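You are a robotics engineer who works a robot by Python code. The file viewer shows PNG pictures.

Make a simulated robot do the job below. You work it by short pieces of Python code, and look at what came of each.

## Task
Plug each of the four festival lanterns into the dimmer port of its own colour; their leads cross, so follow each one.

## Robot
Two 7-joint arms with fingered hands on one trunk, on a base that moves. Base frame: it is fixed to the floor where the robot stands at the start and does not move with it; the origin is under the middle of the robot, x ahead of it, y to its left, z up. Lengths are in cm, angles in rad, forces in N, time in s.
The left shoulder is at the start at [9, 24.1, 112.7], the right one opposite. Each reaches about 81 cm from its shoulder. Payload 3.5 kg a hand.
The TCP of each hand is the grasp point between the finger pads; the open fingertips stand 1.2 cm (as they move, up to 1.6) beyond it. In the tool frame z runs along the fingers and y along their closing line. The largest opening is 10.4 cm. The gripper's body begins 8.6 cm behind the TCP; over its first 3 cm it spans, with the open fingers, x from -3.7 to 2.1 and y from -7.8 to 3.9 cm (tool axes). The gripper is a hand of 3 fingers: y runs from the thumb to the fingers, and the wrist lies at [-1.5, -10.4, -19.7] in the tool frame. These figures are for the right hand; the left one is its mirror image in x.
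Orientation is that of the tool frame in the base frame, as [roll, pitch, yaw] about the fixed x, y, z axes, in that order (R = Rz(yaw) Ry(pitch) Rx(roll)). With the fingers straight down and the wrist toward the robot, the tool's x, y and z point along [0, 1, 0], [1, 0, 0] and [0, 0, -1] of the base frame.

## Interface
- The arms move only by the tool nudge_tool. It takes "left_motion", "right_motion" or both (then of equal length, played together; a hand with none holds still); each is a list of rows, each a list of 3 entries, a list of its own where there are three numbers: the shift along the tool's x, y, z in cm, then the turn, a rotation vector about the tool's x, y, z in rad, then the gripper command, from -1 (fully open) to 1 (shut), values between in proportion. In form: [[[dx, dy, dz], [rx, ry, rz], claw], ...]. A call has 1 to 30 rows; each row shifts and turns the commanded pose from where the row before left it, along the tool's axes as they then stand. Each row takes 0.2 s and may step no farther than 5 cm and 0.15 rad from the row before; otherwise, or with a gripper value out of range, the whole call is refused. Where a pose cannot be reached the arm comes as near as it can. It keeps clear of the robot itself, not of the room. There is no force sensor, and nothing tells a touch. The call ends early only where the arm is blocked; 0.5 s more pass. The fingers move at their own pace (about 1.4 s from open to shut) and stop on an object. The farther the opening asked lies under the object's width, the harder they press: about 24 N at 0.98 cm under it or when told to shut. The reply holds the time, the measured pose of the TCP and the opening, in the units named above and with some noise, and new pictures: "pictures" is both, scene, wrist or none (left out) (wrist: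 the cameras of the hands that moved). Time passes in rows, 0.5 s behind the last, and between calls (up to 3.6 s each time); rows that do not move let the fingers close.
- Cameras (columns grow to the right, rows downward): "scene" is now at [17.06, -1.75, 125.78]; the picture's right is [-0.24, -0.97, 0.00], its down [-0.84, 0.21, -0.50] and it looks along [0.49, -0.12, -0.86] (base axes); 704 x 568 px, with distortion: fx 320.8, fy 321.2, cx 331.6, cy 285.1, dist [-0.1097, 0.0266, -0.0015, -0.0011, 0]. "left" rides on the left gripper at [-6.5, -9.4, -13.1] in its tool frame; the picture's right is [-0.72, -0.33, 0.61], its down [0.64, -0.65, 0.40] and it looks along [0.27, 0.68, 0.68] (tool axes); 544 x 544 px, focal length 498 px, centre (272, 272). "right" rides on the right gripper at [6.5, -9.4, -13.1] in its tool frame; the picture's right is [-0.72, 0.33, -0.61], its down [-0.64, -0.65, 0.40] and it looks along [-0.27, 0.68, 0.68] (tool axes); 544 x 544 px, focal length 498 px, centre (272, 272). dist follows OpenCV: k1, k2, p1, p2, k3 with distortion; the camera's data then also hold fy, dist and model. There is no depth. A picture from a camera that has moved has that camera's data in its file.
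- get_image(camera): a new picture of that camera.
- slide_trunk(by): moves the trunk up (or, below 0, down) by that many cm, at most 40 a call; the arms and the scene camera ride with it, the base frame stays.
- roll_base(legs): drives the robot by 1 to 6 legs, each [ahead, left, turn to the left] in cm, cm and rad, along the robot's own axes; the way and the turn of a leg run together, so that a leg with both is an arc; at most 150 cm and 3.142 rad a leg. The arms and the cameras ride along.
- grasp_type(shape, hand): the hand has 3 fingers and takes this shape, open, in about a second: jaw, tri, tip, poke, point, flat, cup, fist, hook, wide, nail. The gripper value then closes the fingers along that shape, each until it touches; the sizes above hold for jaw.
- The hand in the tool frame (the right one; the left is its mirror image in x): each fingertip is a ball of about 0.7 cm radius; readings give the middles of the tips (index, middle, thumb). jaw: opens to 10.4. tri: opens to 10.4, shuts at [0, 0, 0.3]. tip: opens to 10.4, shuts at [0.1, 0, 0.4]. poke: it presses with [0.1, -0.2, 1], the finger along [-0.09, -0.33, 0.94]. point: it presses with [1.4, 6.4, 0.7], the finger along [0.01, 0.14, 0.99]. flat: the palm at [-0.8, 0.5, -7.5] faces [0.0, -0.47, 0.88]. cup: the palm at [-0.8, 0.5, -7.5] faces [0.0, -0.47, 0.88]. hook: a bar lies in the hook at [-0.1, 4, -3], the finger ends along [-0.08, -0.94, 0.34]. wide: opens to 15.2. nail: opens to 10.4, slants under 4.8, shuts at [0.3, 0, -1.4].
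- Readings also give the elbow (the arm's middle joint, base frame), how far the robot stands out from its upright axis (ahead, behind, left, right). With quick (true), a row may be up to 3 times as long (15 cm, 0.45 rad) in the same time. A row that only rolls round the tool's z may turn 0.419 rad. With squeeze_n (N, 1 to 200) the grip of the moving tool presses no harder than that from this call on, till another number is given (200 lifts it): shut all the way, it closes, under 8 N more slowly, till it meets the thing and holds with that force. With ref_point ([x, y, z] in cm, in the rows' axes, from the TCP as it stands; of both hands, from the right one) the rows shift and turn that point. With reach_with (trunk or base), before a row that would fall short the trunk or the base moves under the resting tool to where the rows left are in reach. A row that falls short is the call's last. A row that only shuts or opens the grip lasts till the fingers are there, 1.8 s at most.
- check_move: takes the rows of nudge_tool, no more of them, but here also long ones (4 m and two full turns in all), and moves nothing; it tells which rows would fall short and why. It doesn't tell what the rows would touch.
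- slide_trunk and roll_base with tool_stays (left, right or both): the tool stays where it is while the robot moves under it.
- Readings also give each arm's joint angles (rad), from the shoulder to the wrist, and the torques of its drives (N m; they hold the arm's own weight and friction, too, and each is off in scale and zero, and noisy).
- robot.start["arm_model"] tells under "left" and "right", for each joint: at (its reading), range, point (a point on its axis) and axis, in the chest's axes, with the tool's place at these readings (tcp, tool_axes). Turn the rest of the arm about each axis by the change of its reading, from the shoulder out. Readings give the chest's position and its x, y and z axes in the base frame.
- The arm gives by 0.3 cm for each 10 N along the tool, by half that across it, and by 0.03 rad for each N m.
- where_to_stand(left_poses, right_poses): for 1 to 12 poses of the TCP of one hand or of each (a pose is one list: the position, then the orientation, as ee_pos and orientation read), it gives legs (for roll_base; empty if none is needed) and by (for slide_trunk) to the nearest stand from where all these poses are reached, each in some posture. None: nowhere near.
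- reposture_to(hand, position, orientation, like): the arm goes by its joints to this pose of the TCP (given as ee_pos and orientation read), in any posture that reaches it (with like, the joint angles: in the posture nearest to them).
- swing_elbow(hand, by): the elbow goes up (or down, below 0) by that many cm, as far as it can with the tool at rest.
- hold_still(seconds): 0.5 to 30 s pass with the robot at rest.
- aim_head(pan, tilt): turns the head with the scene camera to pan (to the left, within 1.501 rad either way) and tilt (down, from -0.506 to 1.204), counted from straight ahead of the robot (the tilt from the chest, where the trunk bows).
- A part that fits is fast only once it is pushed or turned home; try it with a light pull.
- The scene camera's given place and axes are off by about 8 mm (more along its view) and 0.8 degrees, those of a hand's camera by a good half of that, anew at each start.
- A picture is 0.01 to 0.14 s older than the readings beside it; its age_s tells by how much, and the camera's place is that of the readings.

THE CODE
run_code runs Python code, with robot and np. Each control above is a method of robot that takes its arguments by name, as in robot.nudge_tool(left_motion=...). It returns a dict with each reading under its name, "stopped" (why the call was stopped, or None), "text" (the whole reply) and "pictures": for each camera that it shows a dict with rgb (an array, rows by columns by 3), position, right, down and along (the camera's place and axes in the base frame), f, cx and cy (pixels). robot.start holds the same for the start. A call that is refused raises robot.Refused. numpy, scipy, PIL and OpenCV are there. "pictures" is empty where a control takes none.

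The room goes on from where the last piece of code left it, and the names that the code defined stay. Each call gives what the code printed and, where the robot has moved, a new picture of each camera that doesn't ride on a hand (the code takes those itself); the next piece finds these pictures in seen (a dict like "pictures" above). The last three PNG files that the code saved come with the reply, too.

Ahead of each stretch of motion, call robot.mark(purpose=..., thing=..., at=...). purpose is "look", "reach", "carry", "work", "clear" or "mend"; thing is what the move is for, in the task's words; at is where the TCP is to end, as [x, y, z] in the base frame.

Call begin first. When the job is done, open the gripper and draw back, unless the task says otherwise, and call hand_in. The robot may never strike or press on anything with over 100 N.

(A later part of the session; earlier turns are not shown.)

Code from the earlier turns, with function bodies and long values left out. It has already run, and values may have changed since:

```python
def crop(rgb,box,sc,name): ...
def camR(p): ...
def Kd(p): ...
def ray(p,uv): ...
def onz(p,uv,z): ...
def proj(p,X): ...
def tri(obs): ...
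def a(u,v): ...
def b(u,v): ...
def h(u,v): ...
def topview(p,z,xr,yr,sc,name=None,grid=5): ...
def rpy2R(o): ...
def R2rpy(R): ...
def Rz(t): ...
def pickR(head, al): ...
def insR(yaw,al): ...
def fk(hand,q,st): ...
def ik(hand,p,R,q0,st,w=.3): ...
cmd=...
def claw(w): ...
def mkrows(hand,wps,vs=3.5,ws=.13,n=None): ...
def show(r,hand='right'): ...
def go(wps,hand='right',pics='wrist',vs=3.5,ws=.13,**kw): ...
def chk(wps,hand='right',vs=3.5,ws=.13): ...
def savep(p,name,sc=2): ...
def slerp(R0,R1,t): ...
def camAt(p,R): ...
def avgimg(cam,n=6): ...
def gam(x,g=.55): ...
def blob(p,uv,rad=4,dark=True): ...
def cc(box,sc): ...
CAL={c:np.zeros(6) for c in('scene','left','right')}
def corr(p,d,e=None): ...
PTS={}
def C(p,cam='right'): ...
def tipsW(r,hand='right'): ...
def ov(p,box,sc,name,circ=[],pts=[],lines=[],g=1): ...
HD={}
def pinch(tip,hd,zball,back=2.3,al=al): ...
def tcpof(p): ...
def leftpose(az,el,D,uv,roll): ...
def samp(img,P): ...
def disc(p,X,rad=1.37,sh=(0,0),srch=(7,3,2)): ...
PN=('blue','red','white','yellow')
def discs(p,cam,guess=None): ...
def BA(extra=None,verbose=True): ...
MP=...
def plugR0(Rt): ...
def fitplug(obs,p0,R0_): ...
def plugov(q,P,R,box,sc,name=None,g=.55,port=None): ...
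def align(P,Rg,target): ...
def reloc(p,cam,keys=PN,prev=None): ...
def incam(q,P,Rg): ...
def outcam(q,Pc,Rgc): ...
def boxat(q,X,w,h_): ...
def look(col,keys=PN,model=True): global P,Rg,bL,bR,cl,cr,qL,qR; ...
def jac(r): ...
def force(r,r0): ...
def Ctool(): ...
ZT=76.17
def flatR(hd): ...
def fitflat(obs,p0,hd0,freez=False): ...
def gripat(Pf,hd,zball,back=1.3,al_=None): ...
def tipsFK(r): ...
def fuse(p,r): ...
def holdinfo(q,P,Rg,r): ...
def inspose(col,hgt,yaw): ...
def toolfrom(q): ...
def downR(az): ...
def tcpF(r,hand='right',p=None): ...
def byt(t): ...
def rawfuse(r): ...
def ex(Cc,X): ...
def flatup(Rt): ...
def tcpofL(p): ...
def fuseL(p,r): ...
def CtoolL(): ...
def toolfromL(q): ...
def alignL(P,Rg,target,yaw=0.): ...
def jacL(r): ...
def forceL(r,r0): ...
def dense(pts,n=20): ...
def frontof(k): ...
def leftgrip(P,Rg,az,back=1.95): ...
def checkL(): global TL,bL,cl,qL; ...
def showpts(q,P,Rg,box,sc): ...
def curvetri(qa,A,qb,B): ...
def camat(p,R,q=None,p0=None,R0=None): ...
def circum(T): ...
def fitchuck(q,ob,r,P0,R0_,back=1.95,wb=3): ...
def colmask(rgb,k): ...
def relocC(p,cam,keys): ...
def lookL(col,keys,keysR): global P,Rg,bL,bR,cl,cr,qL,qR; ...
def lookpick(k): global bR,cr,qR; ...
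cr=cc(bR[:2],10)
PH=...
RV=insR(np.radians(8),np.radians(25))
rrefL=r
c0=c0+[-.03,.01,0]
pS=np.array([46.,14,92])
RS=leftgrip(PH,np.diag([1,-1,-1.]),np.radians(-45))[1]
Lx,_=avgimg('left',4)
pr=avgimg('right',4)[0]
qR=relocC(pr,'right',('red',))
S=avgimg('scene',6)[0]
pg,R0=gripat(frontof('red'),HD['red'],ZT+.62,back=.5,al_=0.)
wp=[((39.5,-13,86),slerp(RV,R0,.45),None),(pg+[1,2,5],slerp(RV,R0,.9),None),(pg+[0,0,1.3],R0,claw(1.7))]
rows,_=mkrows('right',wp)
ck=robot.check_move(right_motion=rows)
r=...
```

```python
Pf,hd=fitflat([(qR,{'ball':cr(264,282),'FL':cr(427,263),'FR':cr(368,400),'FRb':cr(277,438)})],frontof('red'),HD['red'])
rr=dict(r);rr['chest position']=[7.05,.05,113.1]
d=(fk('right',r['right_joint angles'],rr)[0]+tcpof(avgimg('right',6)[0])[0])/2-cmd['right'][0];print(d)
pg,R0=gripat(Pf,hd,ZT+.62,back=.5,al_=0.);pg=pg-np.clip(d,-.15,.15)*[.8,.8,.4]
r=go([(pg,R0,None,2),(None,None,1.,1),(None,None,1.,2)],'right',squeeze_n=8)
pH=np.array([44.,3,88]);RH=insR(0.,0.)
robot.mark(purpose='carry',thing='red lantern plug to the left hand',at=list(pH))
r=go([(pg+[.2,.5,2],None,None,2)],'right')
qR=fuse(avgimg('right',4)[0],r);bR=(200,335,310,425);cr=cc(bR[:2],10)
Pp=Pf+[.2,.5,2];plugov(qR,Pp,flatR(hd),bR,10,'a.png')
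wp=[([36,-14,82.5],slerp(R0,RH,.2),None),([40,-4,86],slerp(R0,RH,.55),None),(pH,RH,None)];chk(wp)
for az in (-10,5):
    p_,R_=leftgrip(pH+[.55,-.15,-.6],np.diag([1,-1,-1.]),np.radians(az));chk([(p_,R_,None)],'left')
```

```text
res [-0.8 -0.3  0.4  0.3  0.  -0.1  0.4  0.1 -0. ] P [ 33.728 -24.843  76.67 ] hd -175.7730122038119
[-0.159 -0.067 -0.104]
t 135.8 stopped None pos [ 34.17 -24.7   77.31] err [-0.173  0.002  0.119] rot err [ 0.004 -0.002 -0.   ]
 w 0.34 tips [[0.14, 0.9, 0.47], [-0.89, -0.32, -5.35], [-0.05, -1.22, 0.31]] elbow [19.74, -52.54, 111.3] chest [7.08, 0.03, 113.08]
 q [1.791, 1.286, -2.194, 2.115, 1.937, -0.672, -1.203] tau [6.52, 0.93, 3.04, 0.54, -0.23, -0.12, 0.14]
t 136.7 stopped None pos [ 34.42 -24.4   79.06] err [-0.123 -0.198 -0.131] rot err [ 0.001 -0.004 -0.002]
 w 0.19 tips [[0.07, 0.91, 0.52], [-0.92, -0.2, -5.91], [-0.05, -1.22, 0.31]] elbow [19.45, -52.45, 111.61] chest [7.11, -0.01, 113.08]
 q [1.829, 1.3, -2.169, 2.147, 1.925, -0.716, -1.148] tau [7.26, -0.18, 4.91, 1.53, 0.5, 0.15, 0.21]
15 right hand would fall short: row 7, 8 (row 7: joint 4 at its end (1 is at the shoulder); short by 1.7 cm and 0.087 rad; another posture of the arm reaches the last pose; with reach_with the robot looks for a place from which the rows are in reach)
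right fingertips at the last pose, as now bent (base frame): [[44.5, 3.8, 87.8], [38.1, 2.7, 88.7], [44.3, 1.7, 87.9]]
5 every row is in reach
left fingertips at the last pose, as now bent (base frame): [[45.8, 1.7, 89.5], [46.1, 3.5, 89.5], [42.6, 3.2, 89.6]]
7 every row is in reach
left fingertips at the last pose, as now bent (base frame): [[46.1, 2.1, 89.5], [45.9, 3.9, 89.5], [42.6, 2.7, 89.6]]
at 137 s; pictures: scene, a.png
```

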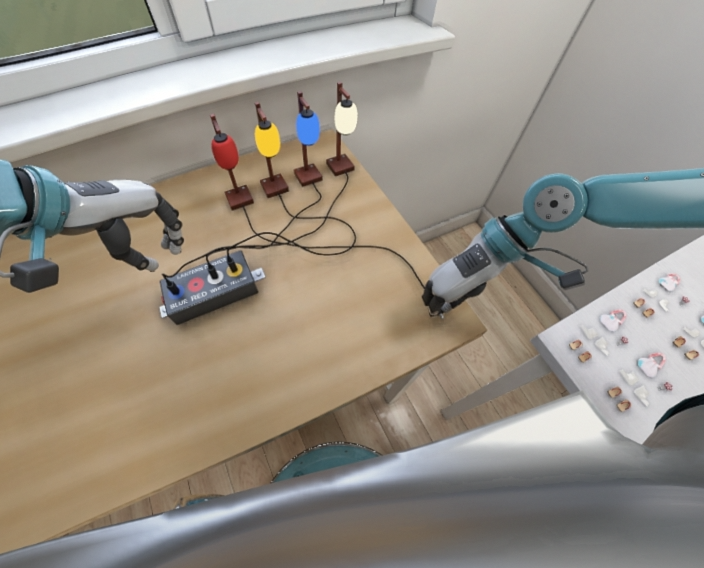

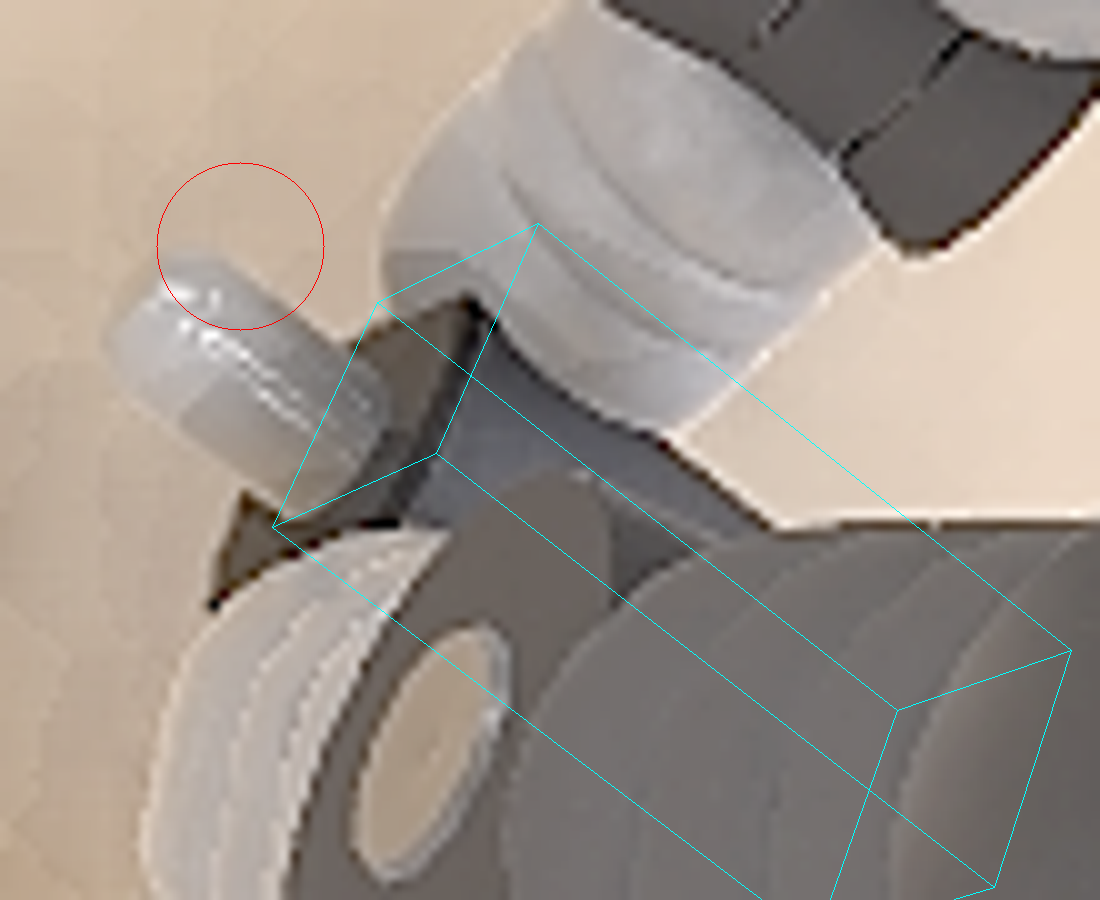

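```python
wp=[([36.5,-14,81.5],slerp(R0,RH,.06),None),([41,-5,84],slerp(R0,RH,.32),None),([43.3,1,86.5],slerp(R0,RH,.68),None),(pH,RH,None)]
rows,_=mkrows('right',wp);ck=robot.check_move(right_motion=rows);print(len(rows),ck['text'])
if 'every row is in reach' in ck['text']:
    r=go(wp,'right');rH=r
    qR=fuse(avgimg('right',6)[0],r);PH=pH+[.5,-.2,-.6];RgH=flatup(RH)
    plugov(qR,PH,RgH,bR,10,'a.png');savep(qR,'right.png');showpts(qR,PH,RgH,bR,10)
    Lx,_=avgimg('left',4);qL=reloc(Lx,'left',('red',));savep(qL,'left.png')
```

```text
17 every row is in reach
right fingertips at the last pose, as now bent (base frame): [[44.4, 3.8, 87.8], [38.0, 2.7, 88.7], [44.2, 1.7, 87.9]]
t 140.6 stopped None pos [43.79  2.97 87.95] err [-0.21 -0.03 -0.05] rot err [-0.001 -0.     0.001]
 w 0.29 tips [[0.07, 0.91, 0.52], [-0.92, -0.2, -5.91], [0.11, -1.2, 0.34]] elbow [33.21, -32.86, 96.85] chest [7.11, -0.0, 113.05]
 q [1.229, 0.382, -2.033, 2.164, -0.846, -1.346, 0.201] tau [9.59, 0.08, 4.23, 3.68, -0.81, -0.04, 0.16]
tip [111. 267.]; ball [174. 316.]; FL [472. 292.]; FR [367. 524.]; FLb [314. 369.]; FRb [208. 595.]; RL [1007.  715.]; RR [928. 954.]; RLb [837. 774.]; RRb [ 754. 1006.]; relief [1085. 1018.]; 
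left reloc [-0.03   0.127 -0.023] {'red': np.float64(1.0)} [-0.   0.1]
at 141 s; pictures: scene, a.png, right.png, left.png
```

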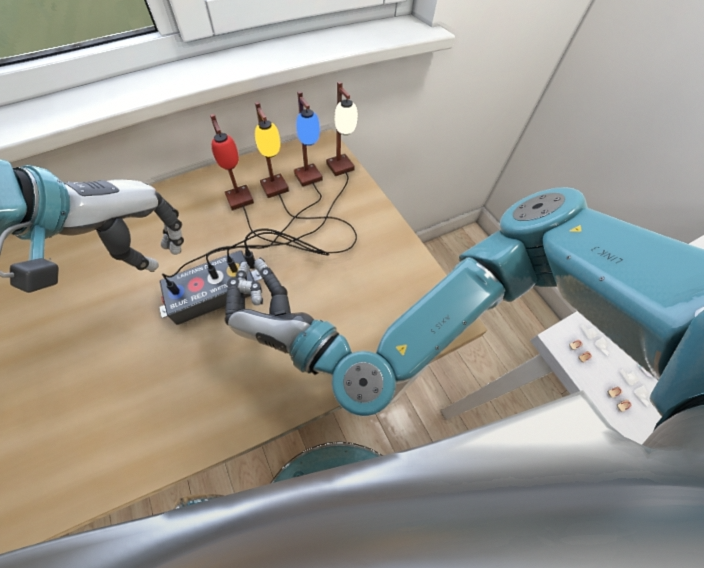

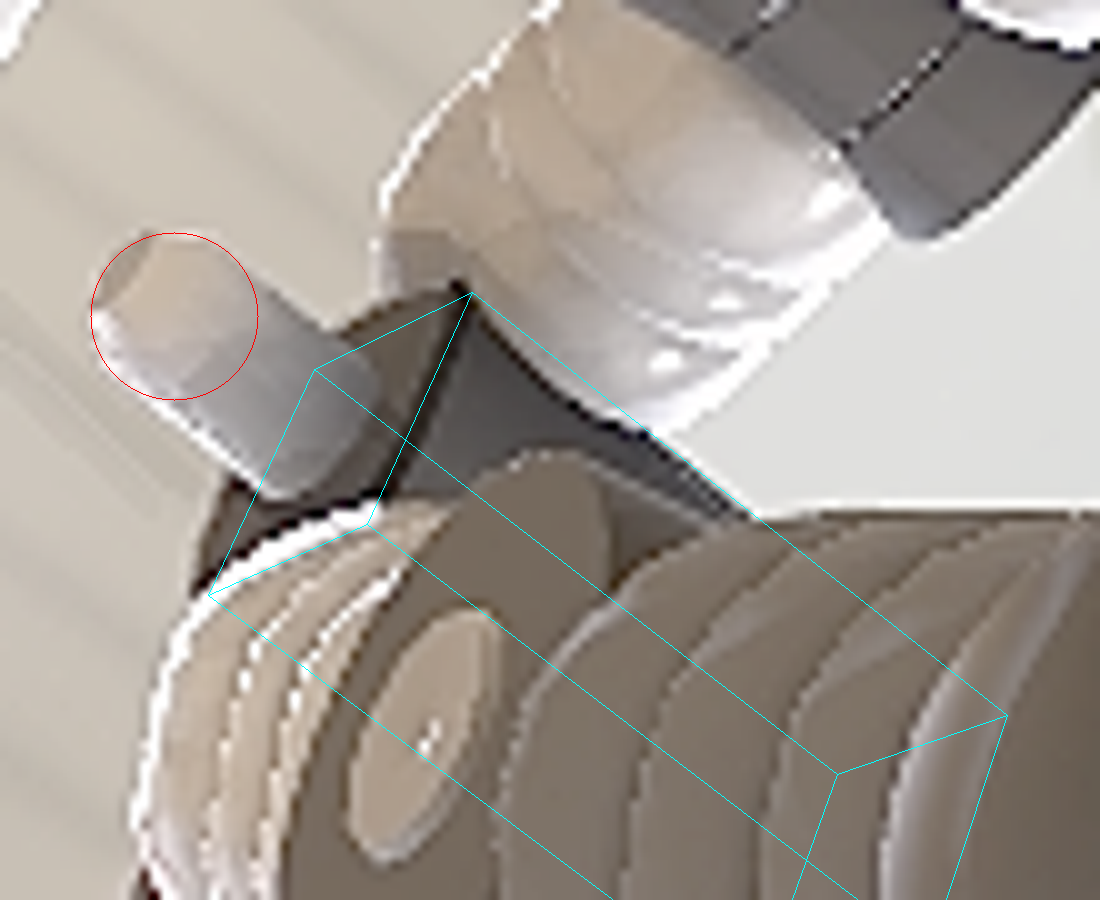

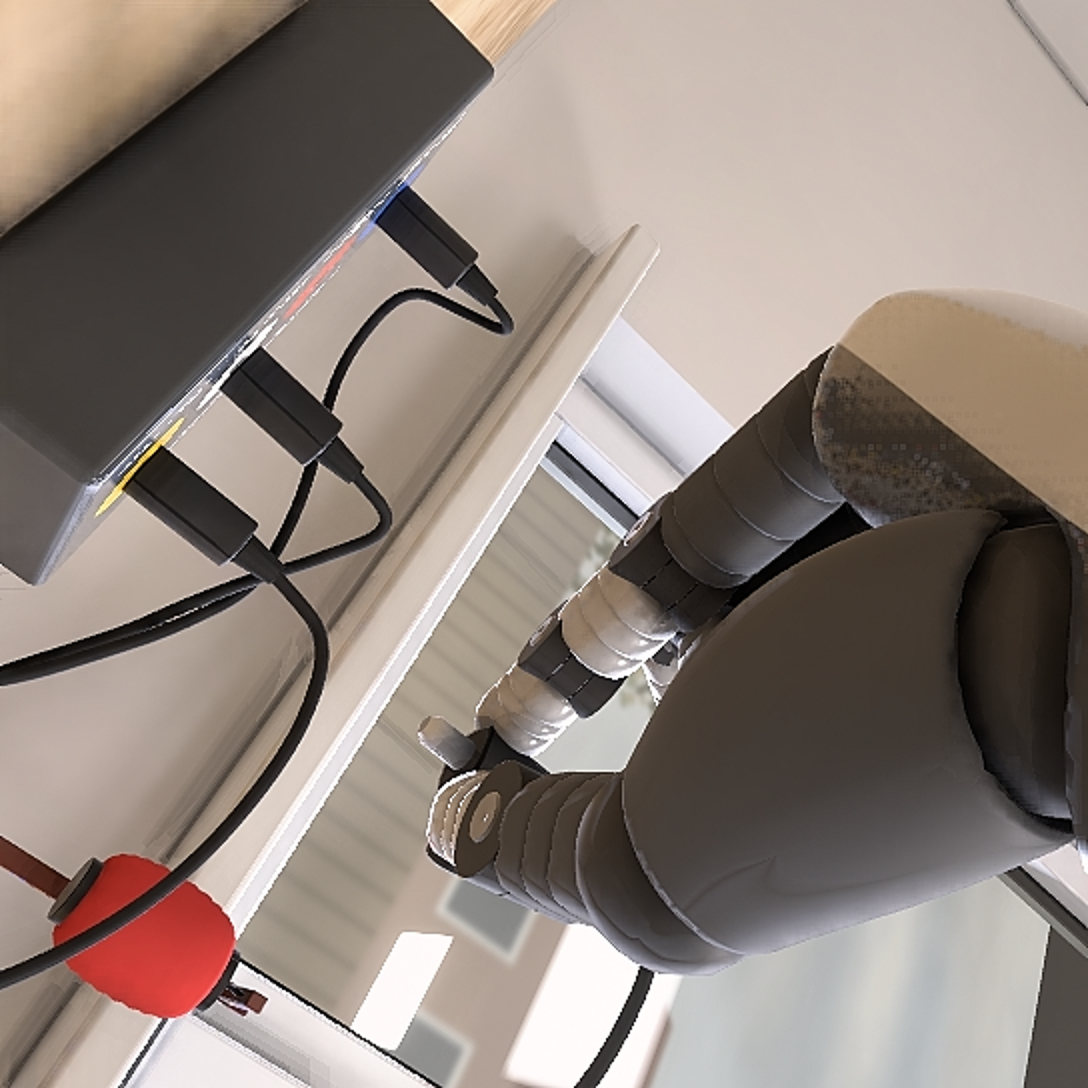

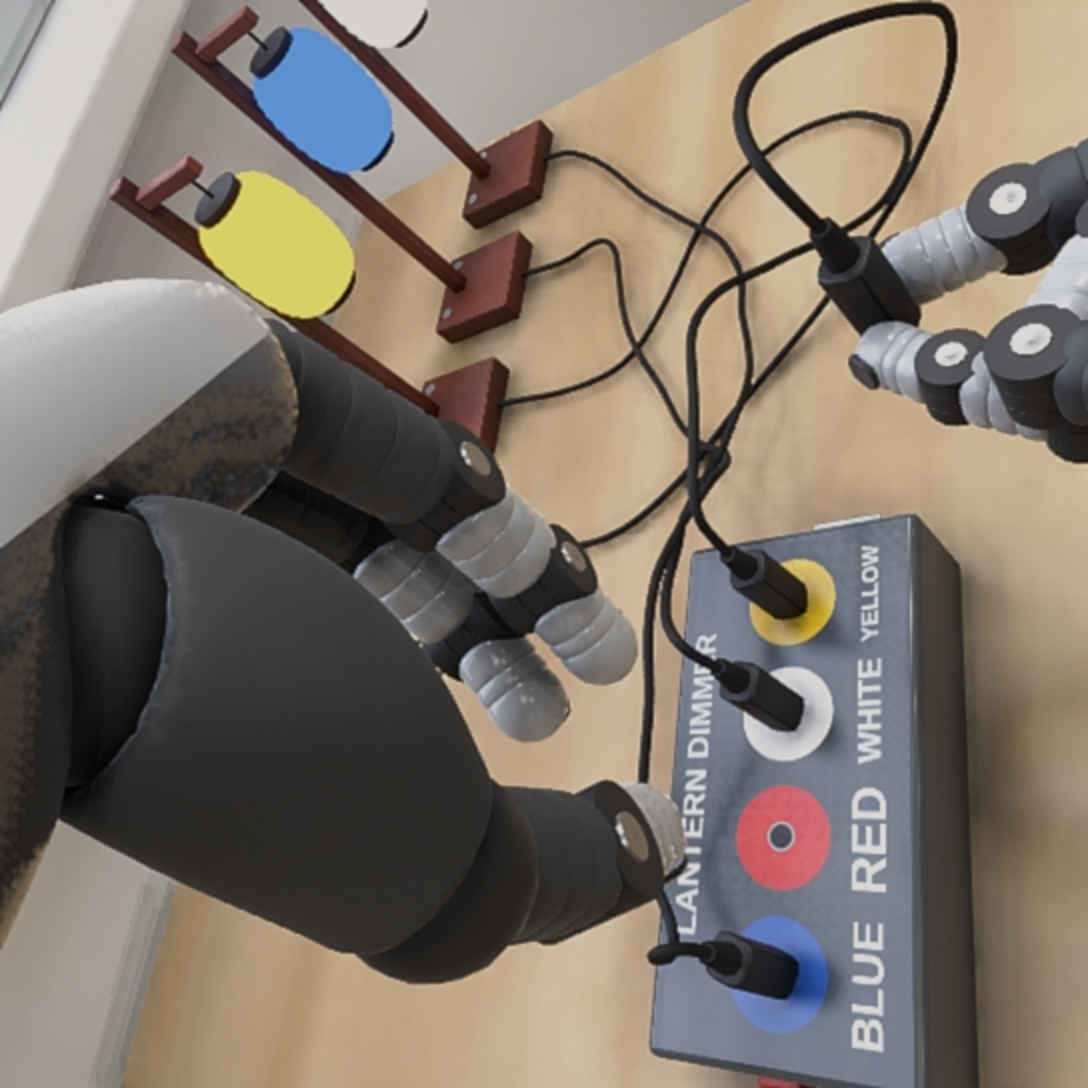

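```python
S=avgimg('scene',6)[0];qS=corr(S,CAL['scene']);crop(gam(S['rgb'],.8),(225,195,365,285),8,'s.png')
bL=boxat(qL,PH+[0,0,1.7],90,80);cl=cc(bL[:2],12);plugov(qL,PH,RgH,bL,12,'b.png',g=.5);showpts(qL,PH,RgH,bL,12)
```

```text
tip [830. 905.]; ball [804. 866.]; FL [835. 852.]; FR [880. 633.]; FLb [587. 883.]; FRb [634. 670.]; RL [565. 445.]; RR [618. 213.]; RLb [304. 491.]; RRb [359. 266.]; relief [337. 171.];
at 141 s; pictures: s.png, b.png
```

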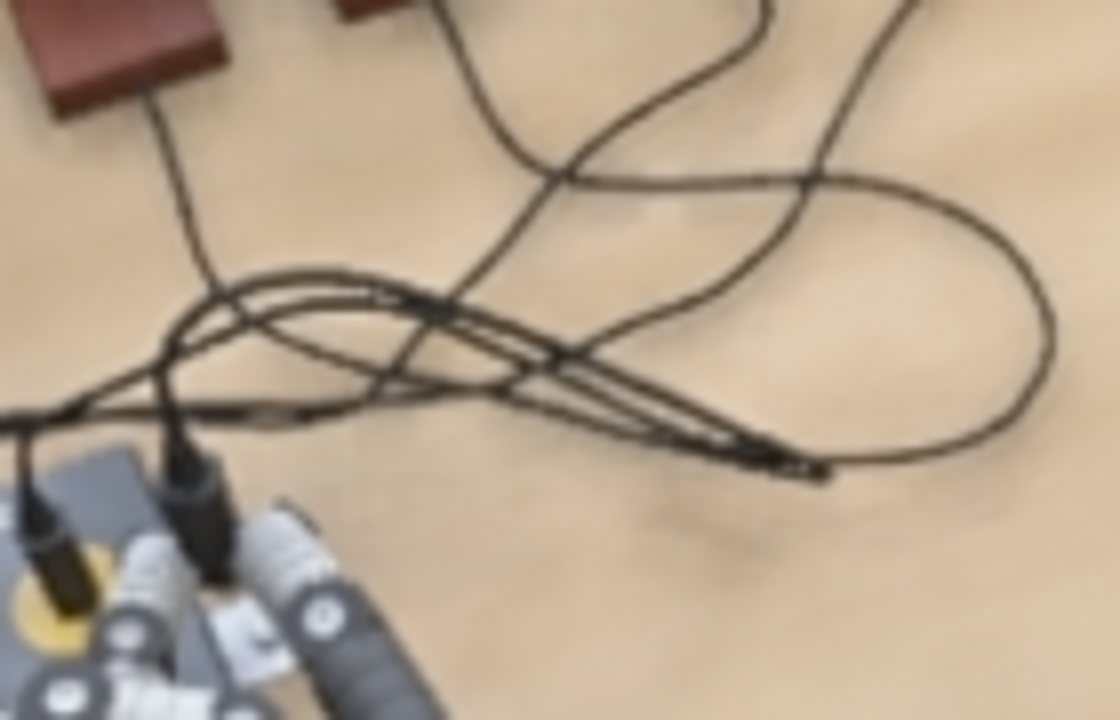

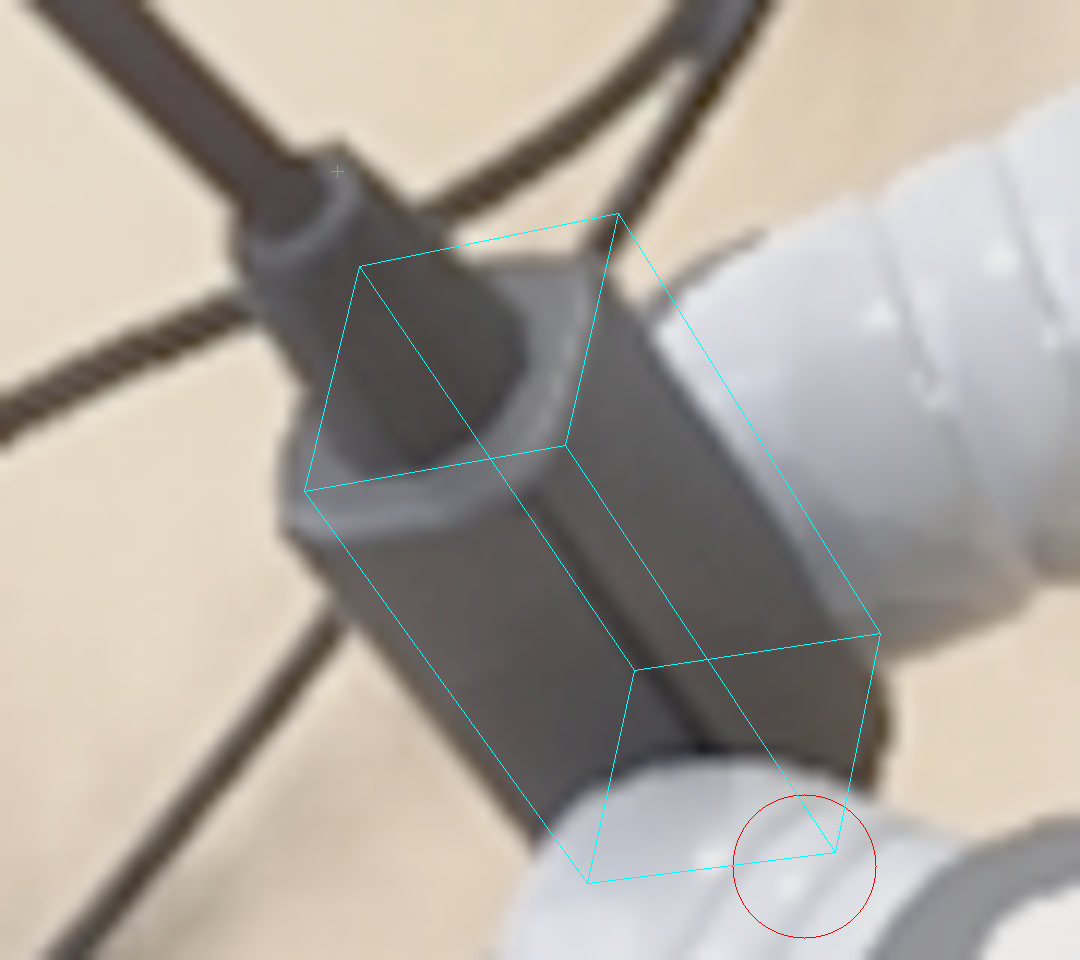

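```python
PH,RgH=fitplug([(qR,{'ball':cr(176,312),'FL':cr(463,285),'FR':cr(378,512),'FRb':cr(195,590)}),(qL,{'RR':cl(598,255),'RL':cl(535,492),'RLb':cl(280,532),'relief':cl(290,203),'FR':cl(888,680)})],PH,RgH)
print(PH,RgH)
pLg,RLg=leftgrip(PH,RgH,np.radians(-5));pLg=pLg-.06*RLg[:,0]
wp=[(pLg+RLg[:,0]*4+[0,0,2.2],RLg,None),(pLg+RLg[:,0]*.8+[0,0,.8],None,None,2)]
rows,_=mkrows('left',wp+[(pLg,None,None,1)]);ck=robot.check_move(left_motion=rows);print(len(rows),ck['text'])
if 'every row is in reach' in ck['text']:
    robot.mark(purpose='reach',thing='red lantern plug',at=list(pLg))
    r=go(wp,'left');checkL();print(toolfromL(qL)[0]-cmd['left'][0])
```

```text
res [-0.7 -0.3  0.  -0.7 -0.2 -0.2  0.7 -0.1 -0.4 -0.5 -0.6 -0.3 -0.2 -0.6  0.8  1.3 -0.2 -3.1]
[44.499  2.814 87.363] [[-0.998  0.059 -0.037]
 [ 0.061  0.998 -0.032]
 [ 0.035 -0.034 -0.999]]
9 every row is in reach
left fingertips at the last pose, as now bent (base frame): [[45.9, 1.8, 89.4], [46.1, 3.6, 89.3], [42.6, 3.0, 89.6]]
t 142.6 stopped None pos [44.4   3.61 90.56] err [-0.147 -0.023  0.143] rot err [-0.001 -0.002  0.005]
 w 1.86 tips [[-0.9, 1.51, 0.4], [0.87, 1.58, 0.39], [0.04, -1.86, 0.26]] elbow [37.04, 34.42, 113.32] chest [6.99, -0.04, 113.23]
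 q [1.798, 0.442, -1.686, 2.206, 0.92, -1.525, 1.738] tau [10.16, -0.15, 5.6, 0.05, -0.39, -0.17, 0.08]
[[44.565  3.62  90.604]
 [44.4    3.61  90.56 ]
 [44.579  3.642 90.441]
 [44.547  3.633 90.417]]
[[45.939  2.591 90.091]
 [46.156  4.348 90.04 ]
 [42.665  3.814 90.3  ]]
[-0.024 -0.007  0.088]
at 143 s; pictures: scene, a.png, left.png
```

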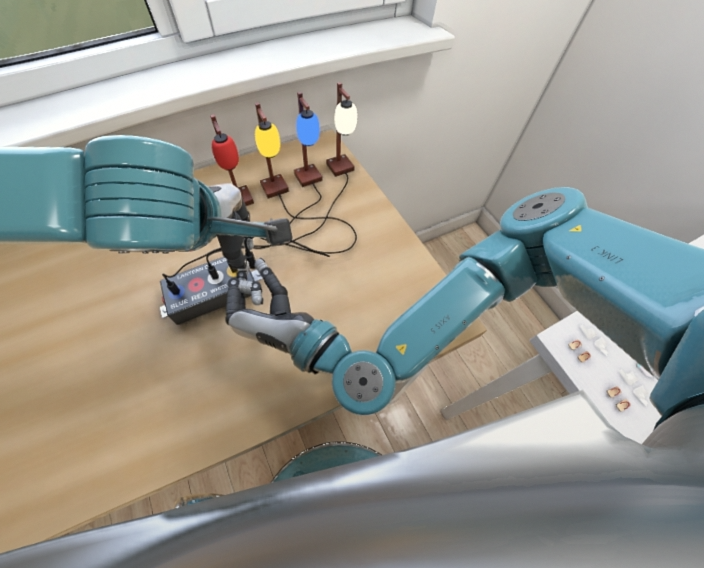

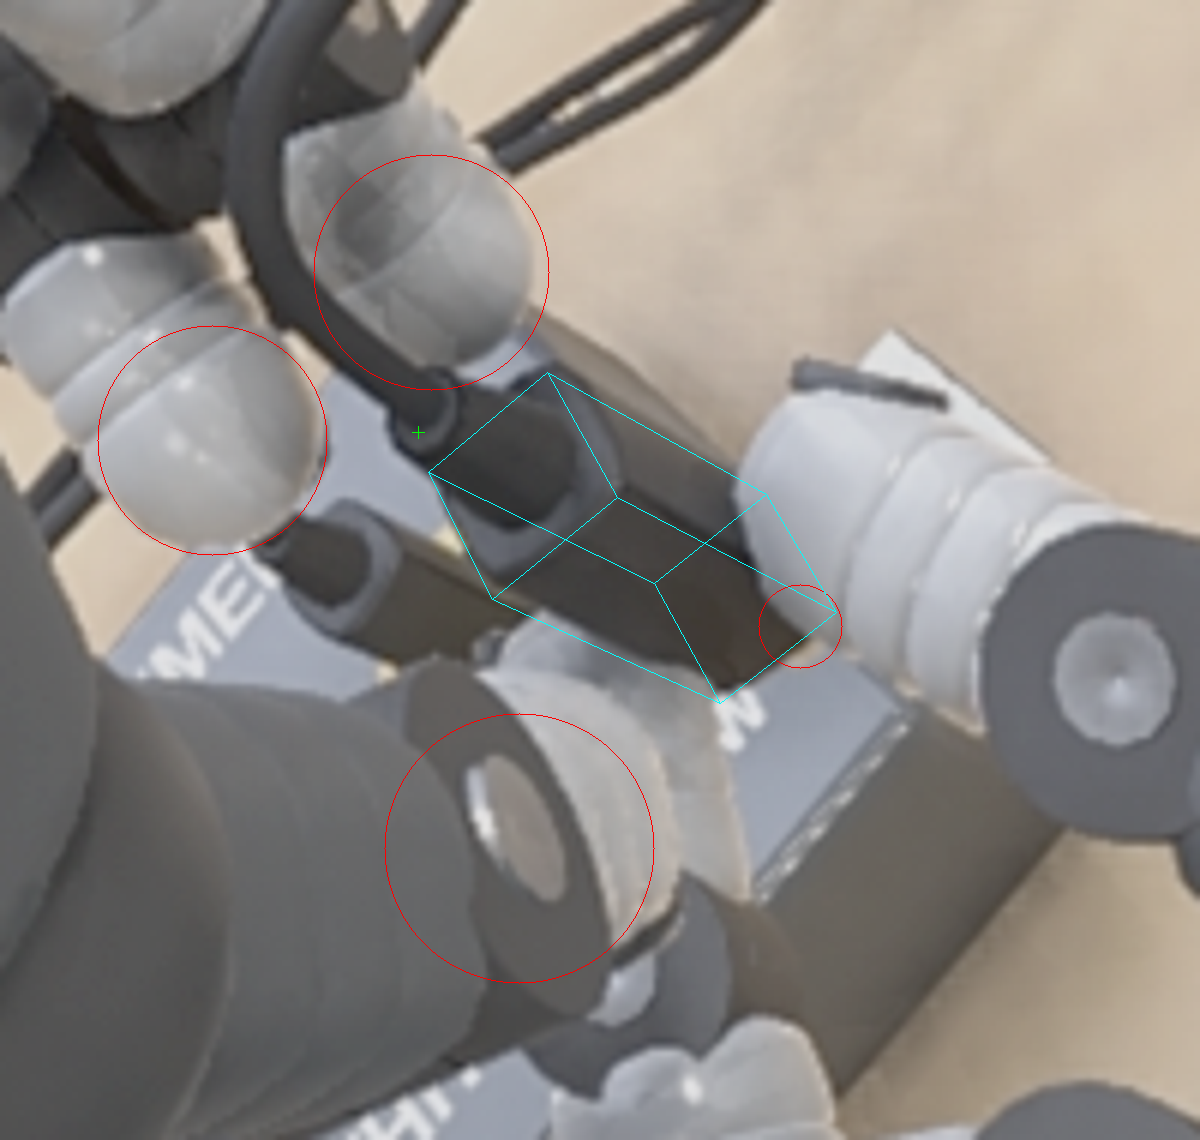

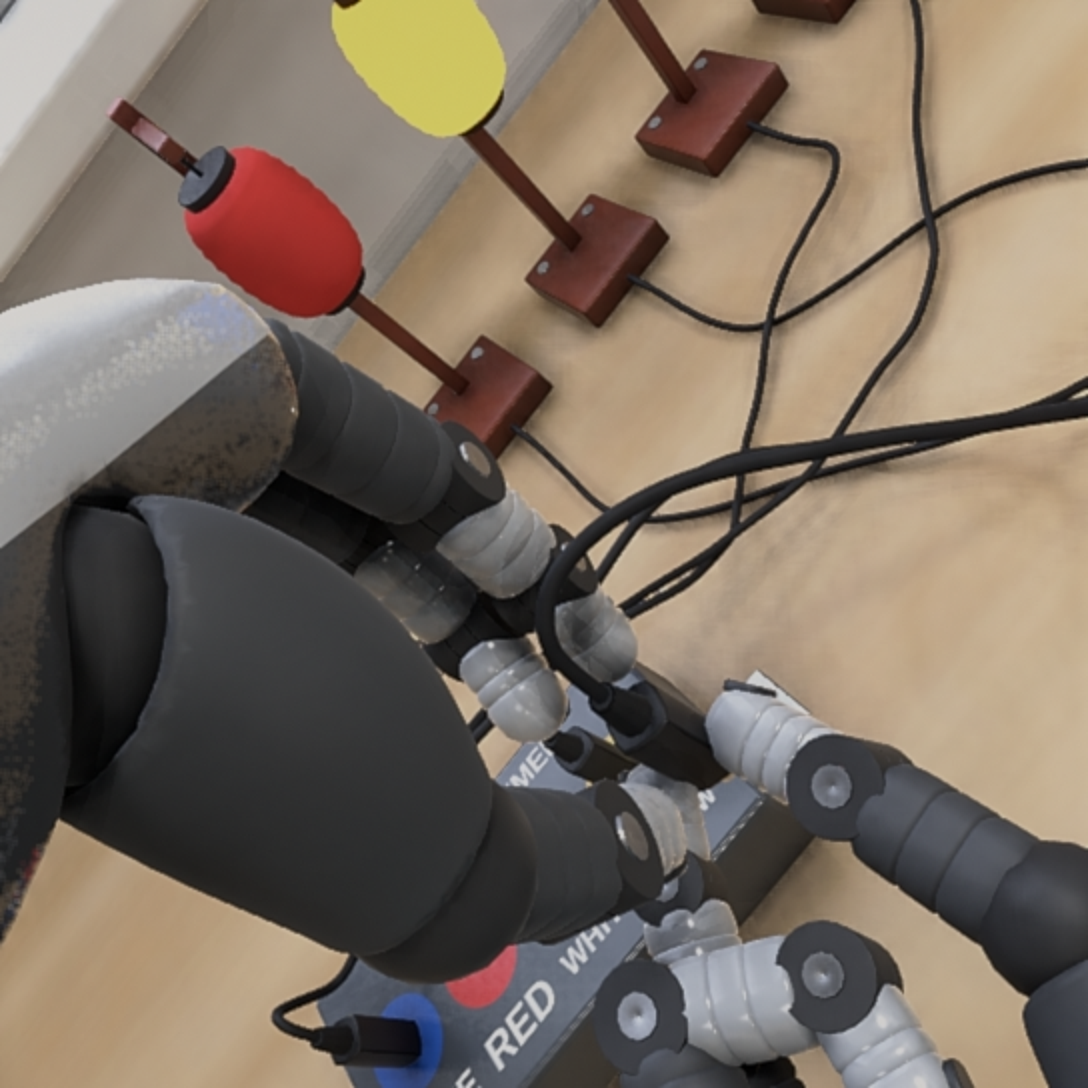

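```python
ds=[]
for k,uv in {'relief':cl(422,412),'RRb':cl(552,365),'RR':cl(622,485),'RL':cl(497,582)}.items():
    X=PH+RgH@MP[k];ds.append(onz(qL,uv,X[2])-X)
d=np.mean(ds[1:],0);print(np.array(ds))
r=go([(pLg+d+[0,0,-.1],None,None,2),(None,None,1.,1),(None,None,1.,2)],'left',squeeze_n=12)
checkL();print(r['right_grip_width'],r['right_fingertips'])
```

```text
[[ 0.081 -0.082  0.   ]
 [ 0.014 -0.045  0.   ]
 [ 0.037 -0.065  0.   ]
 [ 0.062 -0.079  0.   ]]
t 144.8 stopped None pos [44.37  2.73 89.79] err [-0.145 -0.044  0.244] rot err [-0.003 -0.003  0.003]
 w 0.51 tips [[-0.84, 0.82, 0.42], [0.88, 0.92, 0.44], [-0.05, -1.04, 0.27]] elbow [37.84, 33.35, 112.54] chest [6.99, -0.05, 113.23]
 q [1.777, 0.414, -1.696, 2.185, 0.895, -1.524, 1.749] tau [10.62, 0.13, 5.34, 0.58, -0.34, -0.24, 0.06]
[[44.51   2.9   89.652]
 [44.37   2.73  89.79 ]
 [44.607  2.851 89.598]
 [44.515  2.774 89.546]]
[[45.232  1.893 89.232]
 [45.476  3.596 89.147]
 [43.451  2.845 89.41 ]]
0.27 [[0.07, 0.91, 0.52], [-0.92, -0.2, -5.91], [0.07, -1.2, 0.31]]
at 145 s; pictures: scene, a.png, left.png
```

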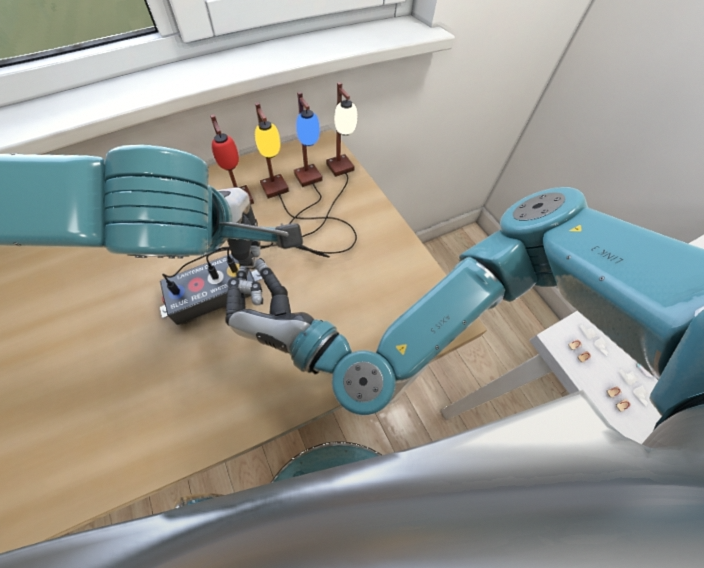

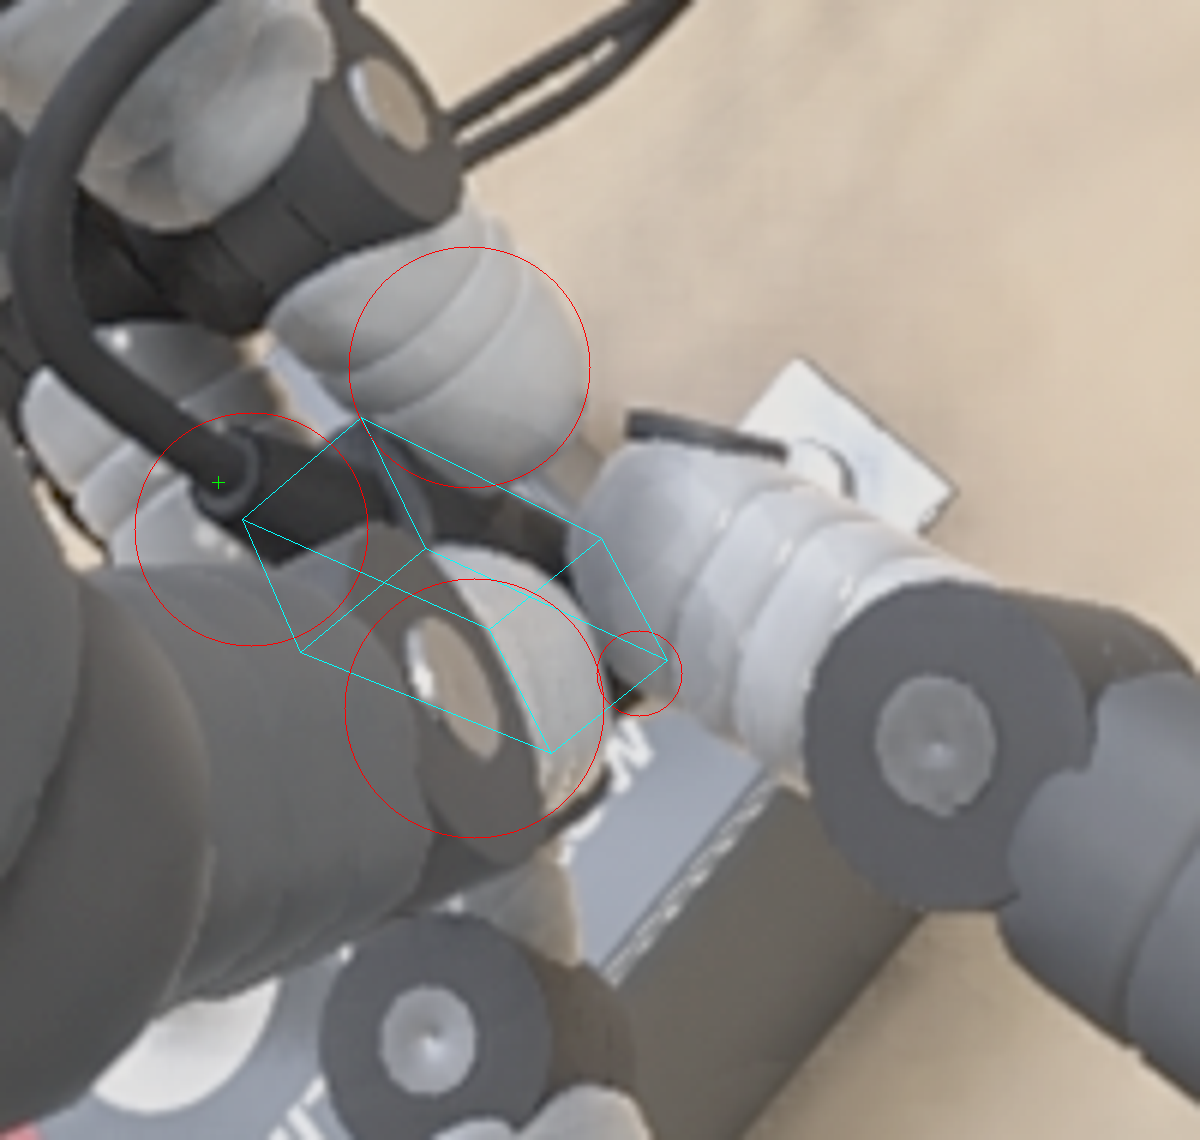

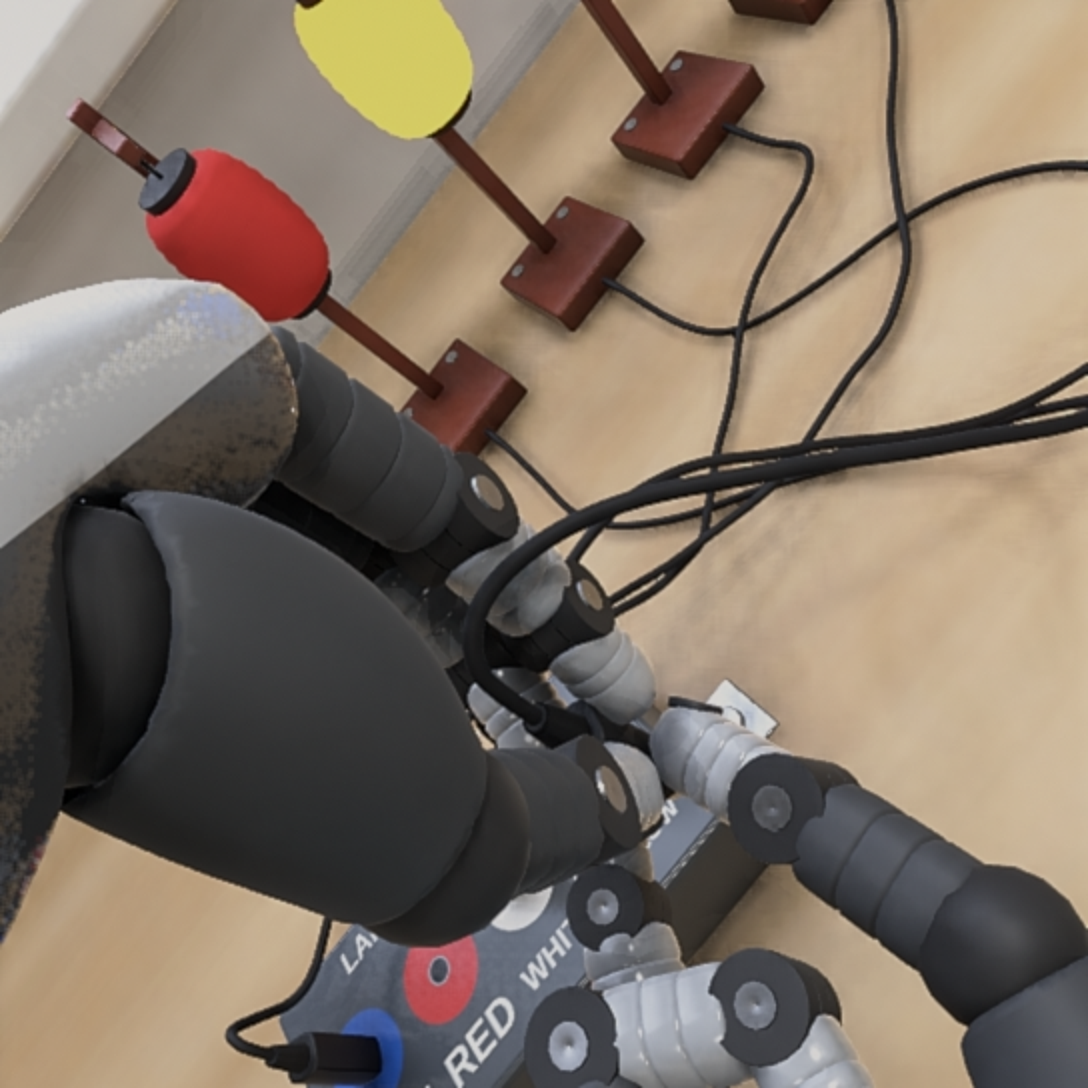

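```python
qRH=qR
for pv,rv in [((41,1,85.5),(5,25)),((41,2,85.5),(2,22))]:
    R_=insR(np.radians(rv[0]),np.radians(rv[1]));c=camat(np.array(pv,float),R_,qRH,pH,RH)
    print(c['position'],proj(c,[PTS['P'+k] for k in PN]).round(0).tolist(),proj(c,[PTS['Pred']+[0,0,4]]).round(0))
    chk([(None,None,claw(2.2),1),(pH+[-2.4,0,-.7],None,None,2),(pv,R_,None,4)])
```

```text
[27.414 -8.904 85.145] [[233.0, 218.0], [211.0, 254.0], [187.0, 295.0], [159.0, 342.0]] [[270. 280.]]
7 every row is in reach
right fingertips at the last pose, as now bent (base frame): [[41.3, 1.8, 85.0], [36.0, 0.3, 88.6], [41.3, -0.3, 85.2]]
[26.952 -7.178 84.392] [[227.0, 208.0], [204.0, 247.0], [177.0, 290.0], [147.0, 340.0]] [[264. 276.]]
7 every row is in reach
right fingertips at the last pose, as now bent (base frame): [[41.3, 2.8, 85.1], [35.8, 1.5, 88.4], [41.2, 0.7, 85.2]]
at 145 s; pictures: scene
```

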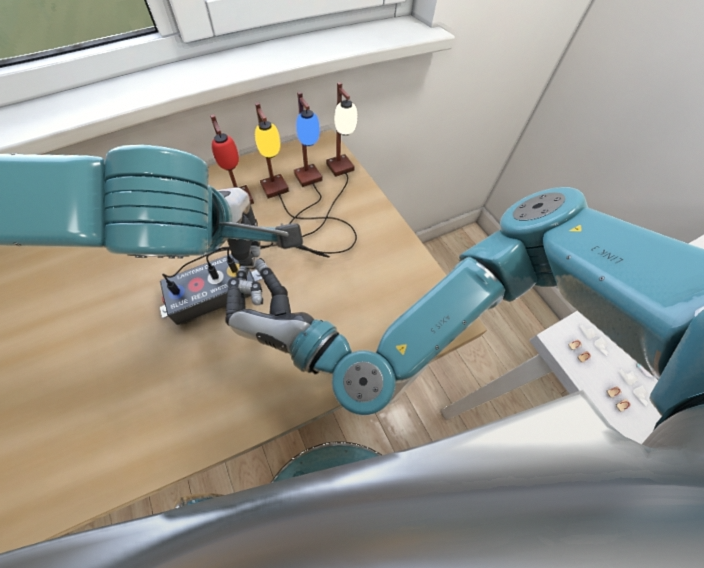

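```python
pV=np.array([41.,2,85.5]);RV=insR(np.radians(2),np.radians(22))
robot.mark(purpose='clear',thing='red lantern plug (right hand lets go)',at=list(pV))
r=go([(None,None,claw(2.2),1),(pH+[-2.4,0,-.7],None,None,2),(pV,RV,None,4)],'right')
Lx,_=avgimg('left',4);qL=fuseL(Lx,r);pr=avgimg('right',4)[0];qR=relocC(pr,'right',('red',))
print(r['left_fingertips'])
bL=(240,310,370,420);cl=cc(bL[:2],8);plugov(qL,PH,RgH,bL,8,'b.png');showpts(qL,PH,RgH,bL,8)
savep(qR,'right.png')
```

```text
t 147.5 stopped None pos [40.93  1.83 85.35] err [-0.07 -0.17 -0.15] rot err [ 0.005 -0.003  0.   ]
 w 2.15 tips [[0.05, 1.92, 0.37], [-0.9, -0.42, -4.71], [0.06, -1.98, 0.27]] elbow [33.01, -35.19, 97.8] chest [7.02, -0.1, 113.15]
 q [1.257, 0.468, -1.948, 2.344, -0.457, -1.269, 0.223] tau [9.07, 0.08, 4.3, 3.36, -0.91, 0.07, 0.21]
[[44.5    2.933 89.66 ]
 [44.36   2.75  89.81 ]
 [44.484  2.85  89.76 ]
 [44.515  2.774 89.546]]
right relocC [0.12  0.012 0.016] [0.1 0. ]
[[-1.04, 0.68, 0.44], [0.88, 0.92, 0.44], [-0.09, -0.92, 0.34]]
tip [806. 665.]; ball [775. 651.]; FL [658. 758.]; FR [813. 635.]; FLb [576. 593.]; FRb [725. 472.]; RL [325. 623.]; RR [491. 485.]; RLb [247. 447.]; RRb [406. 311.]; relief [216. 397.];
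at 148 s; pictures: scene, b.png, right.png
```

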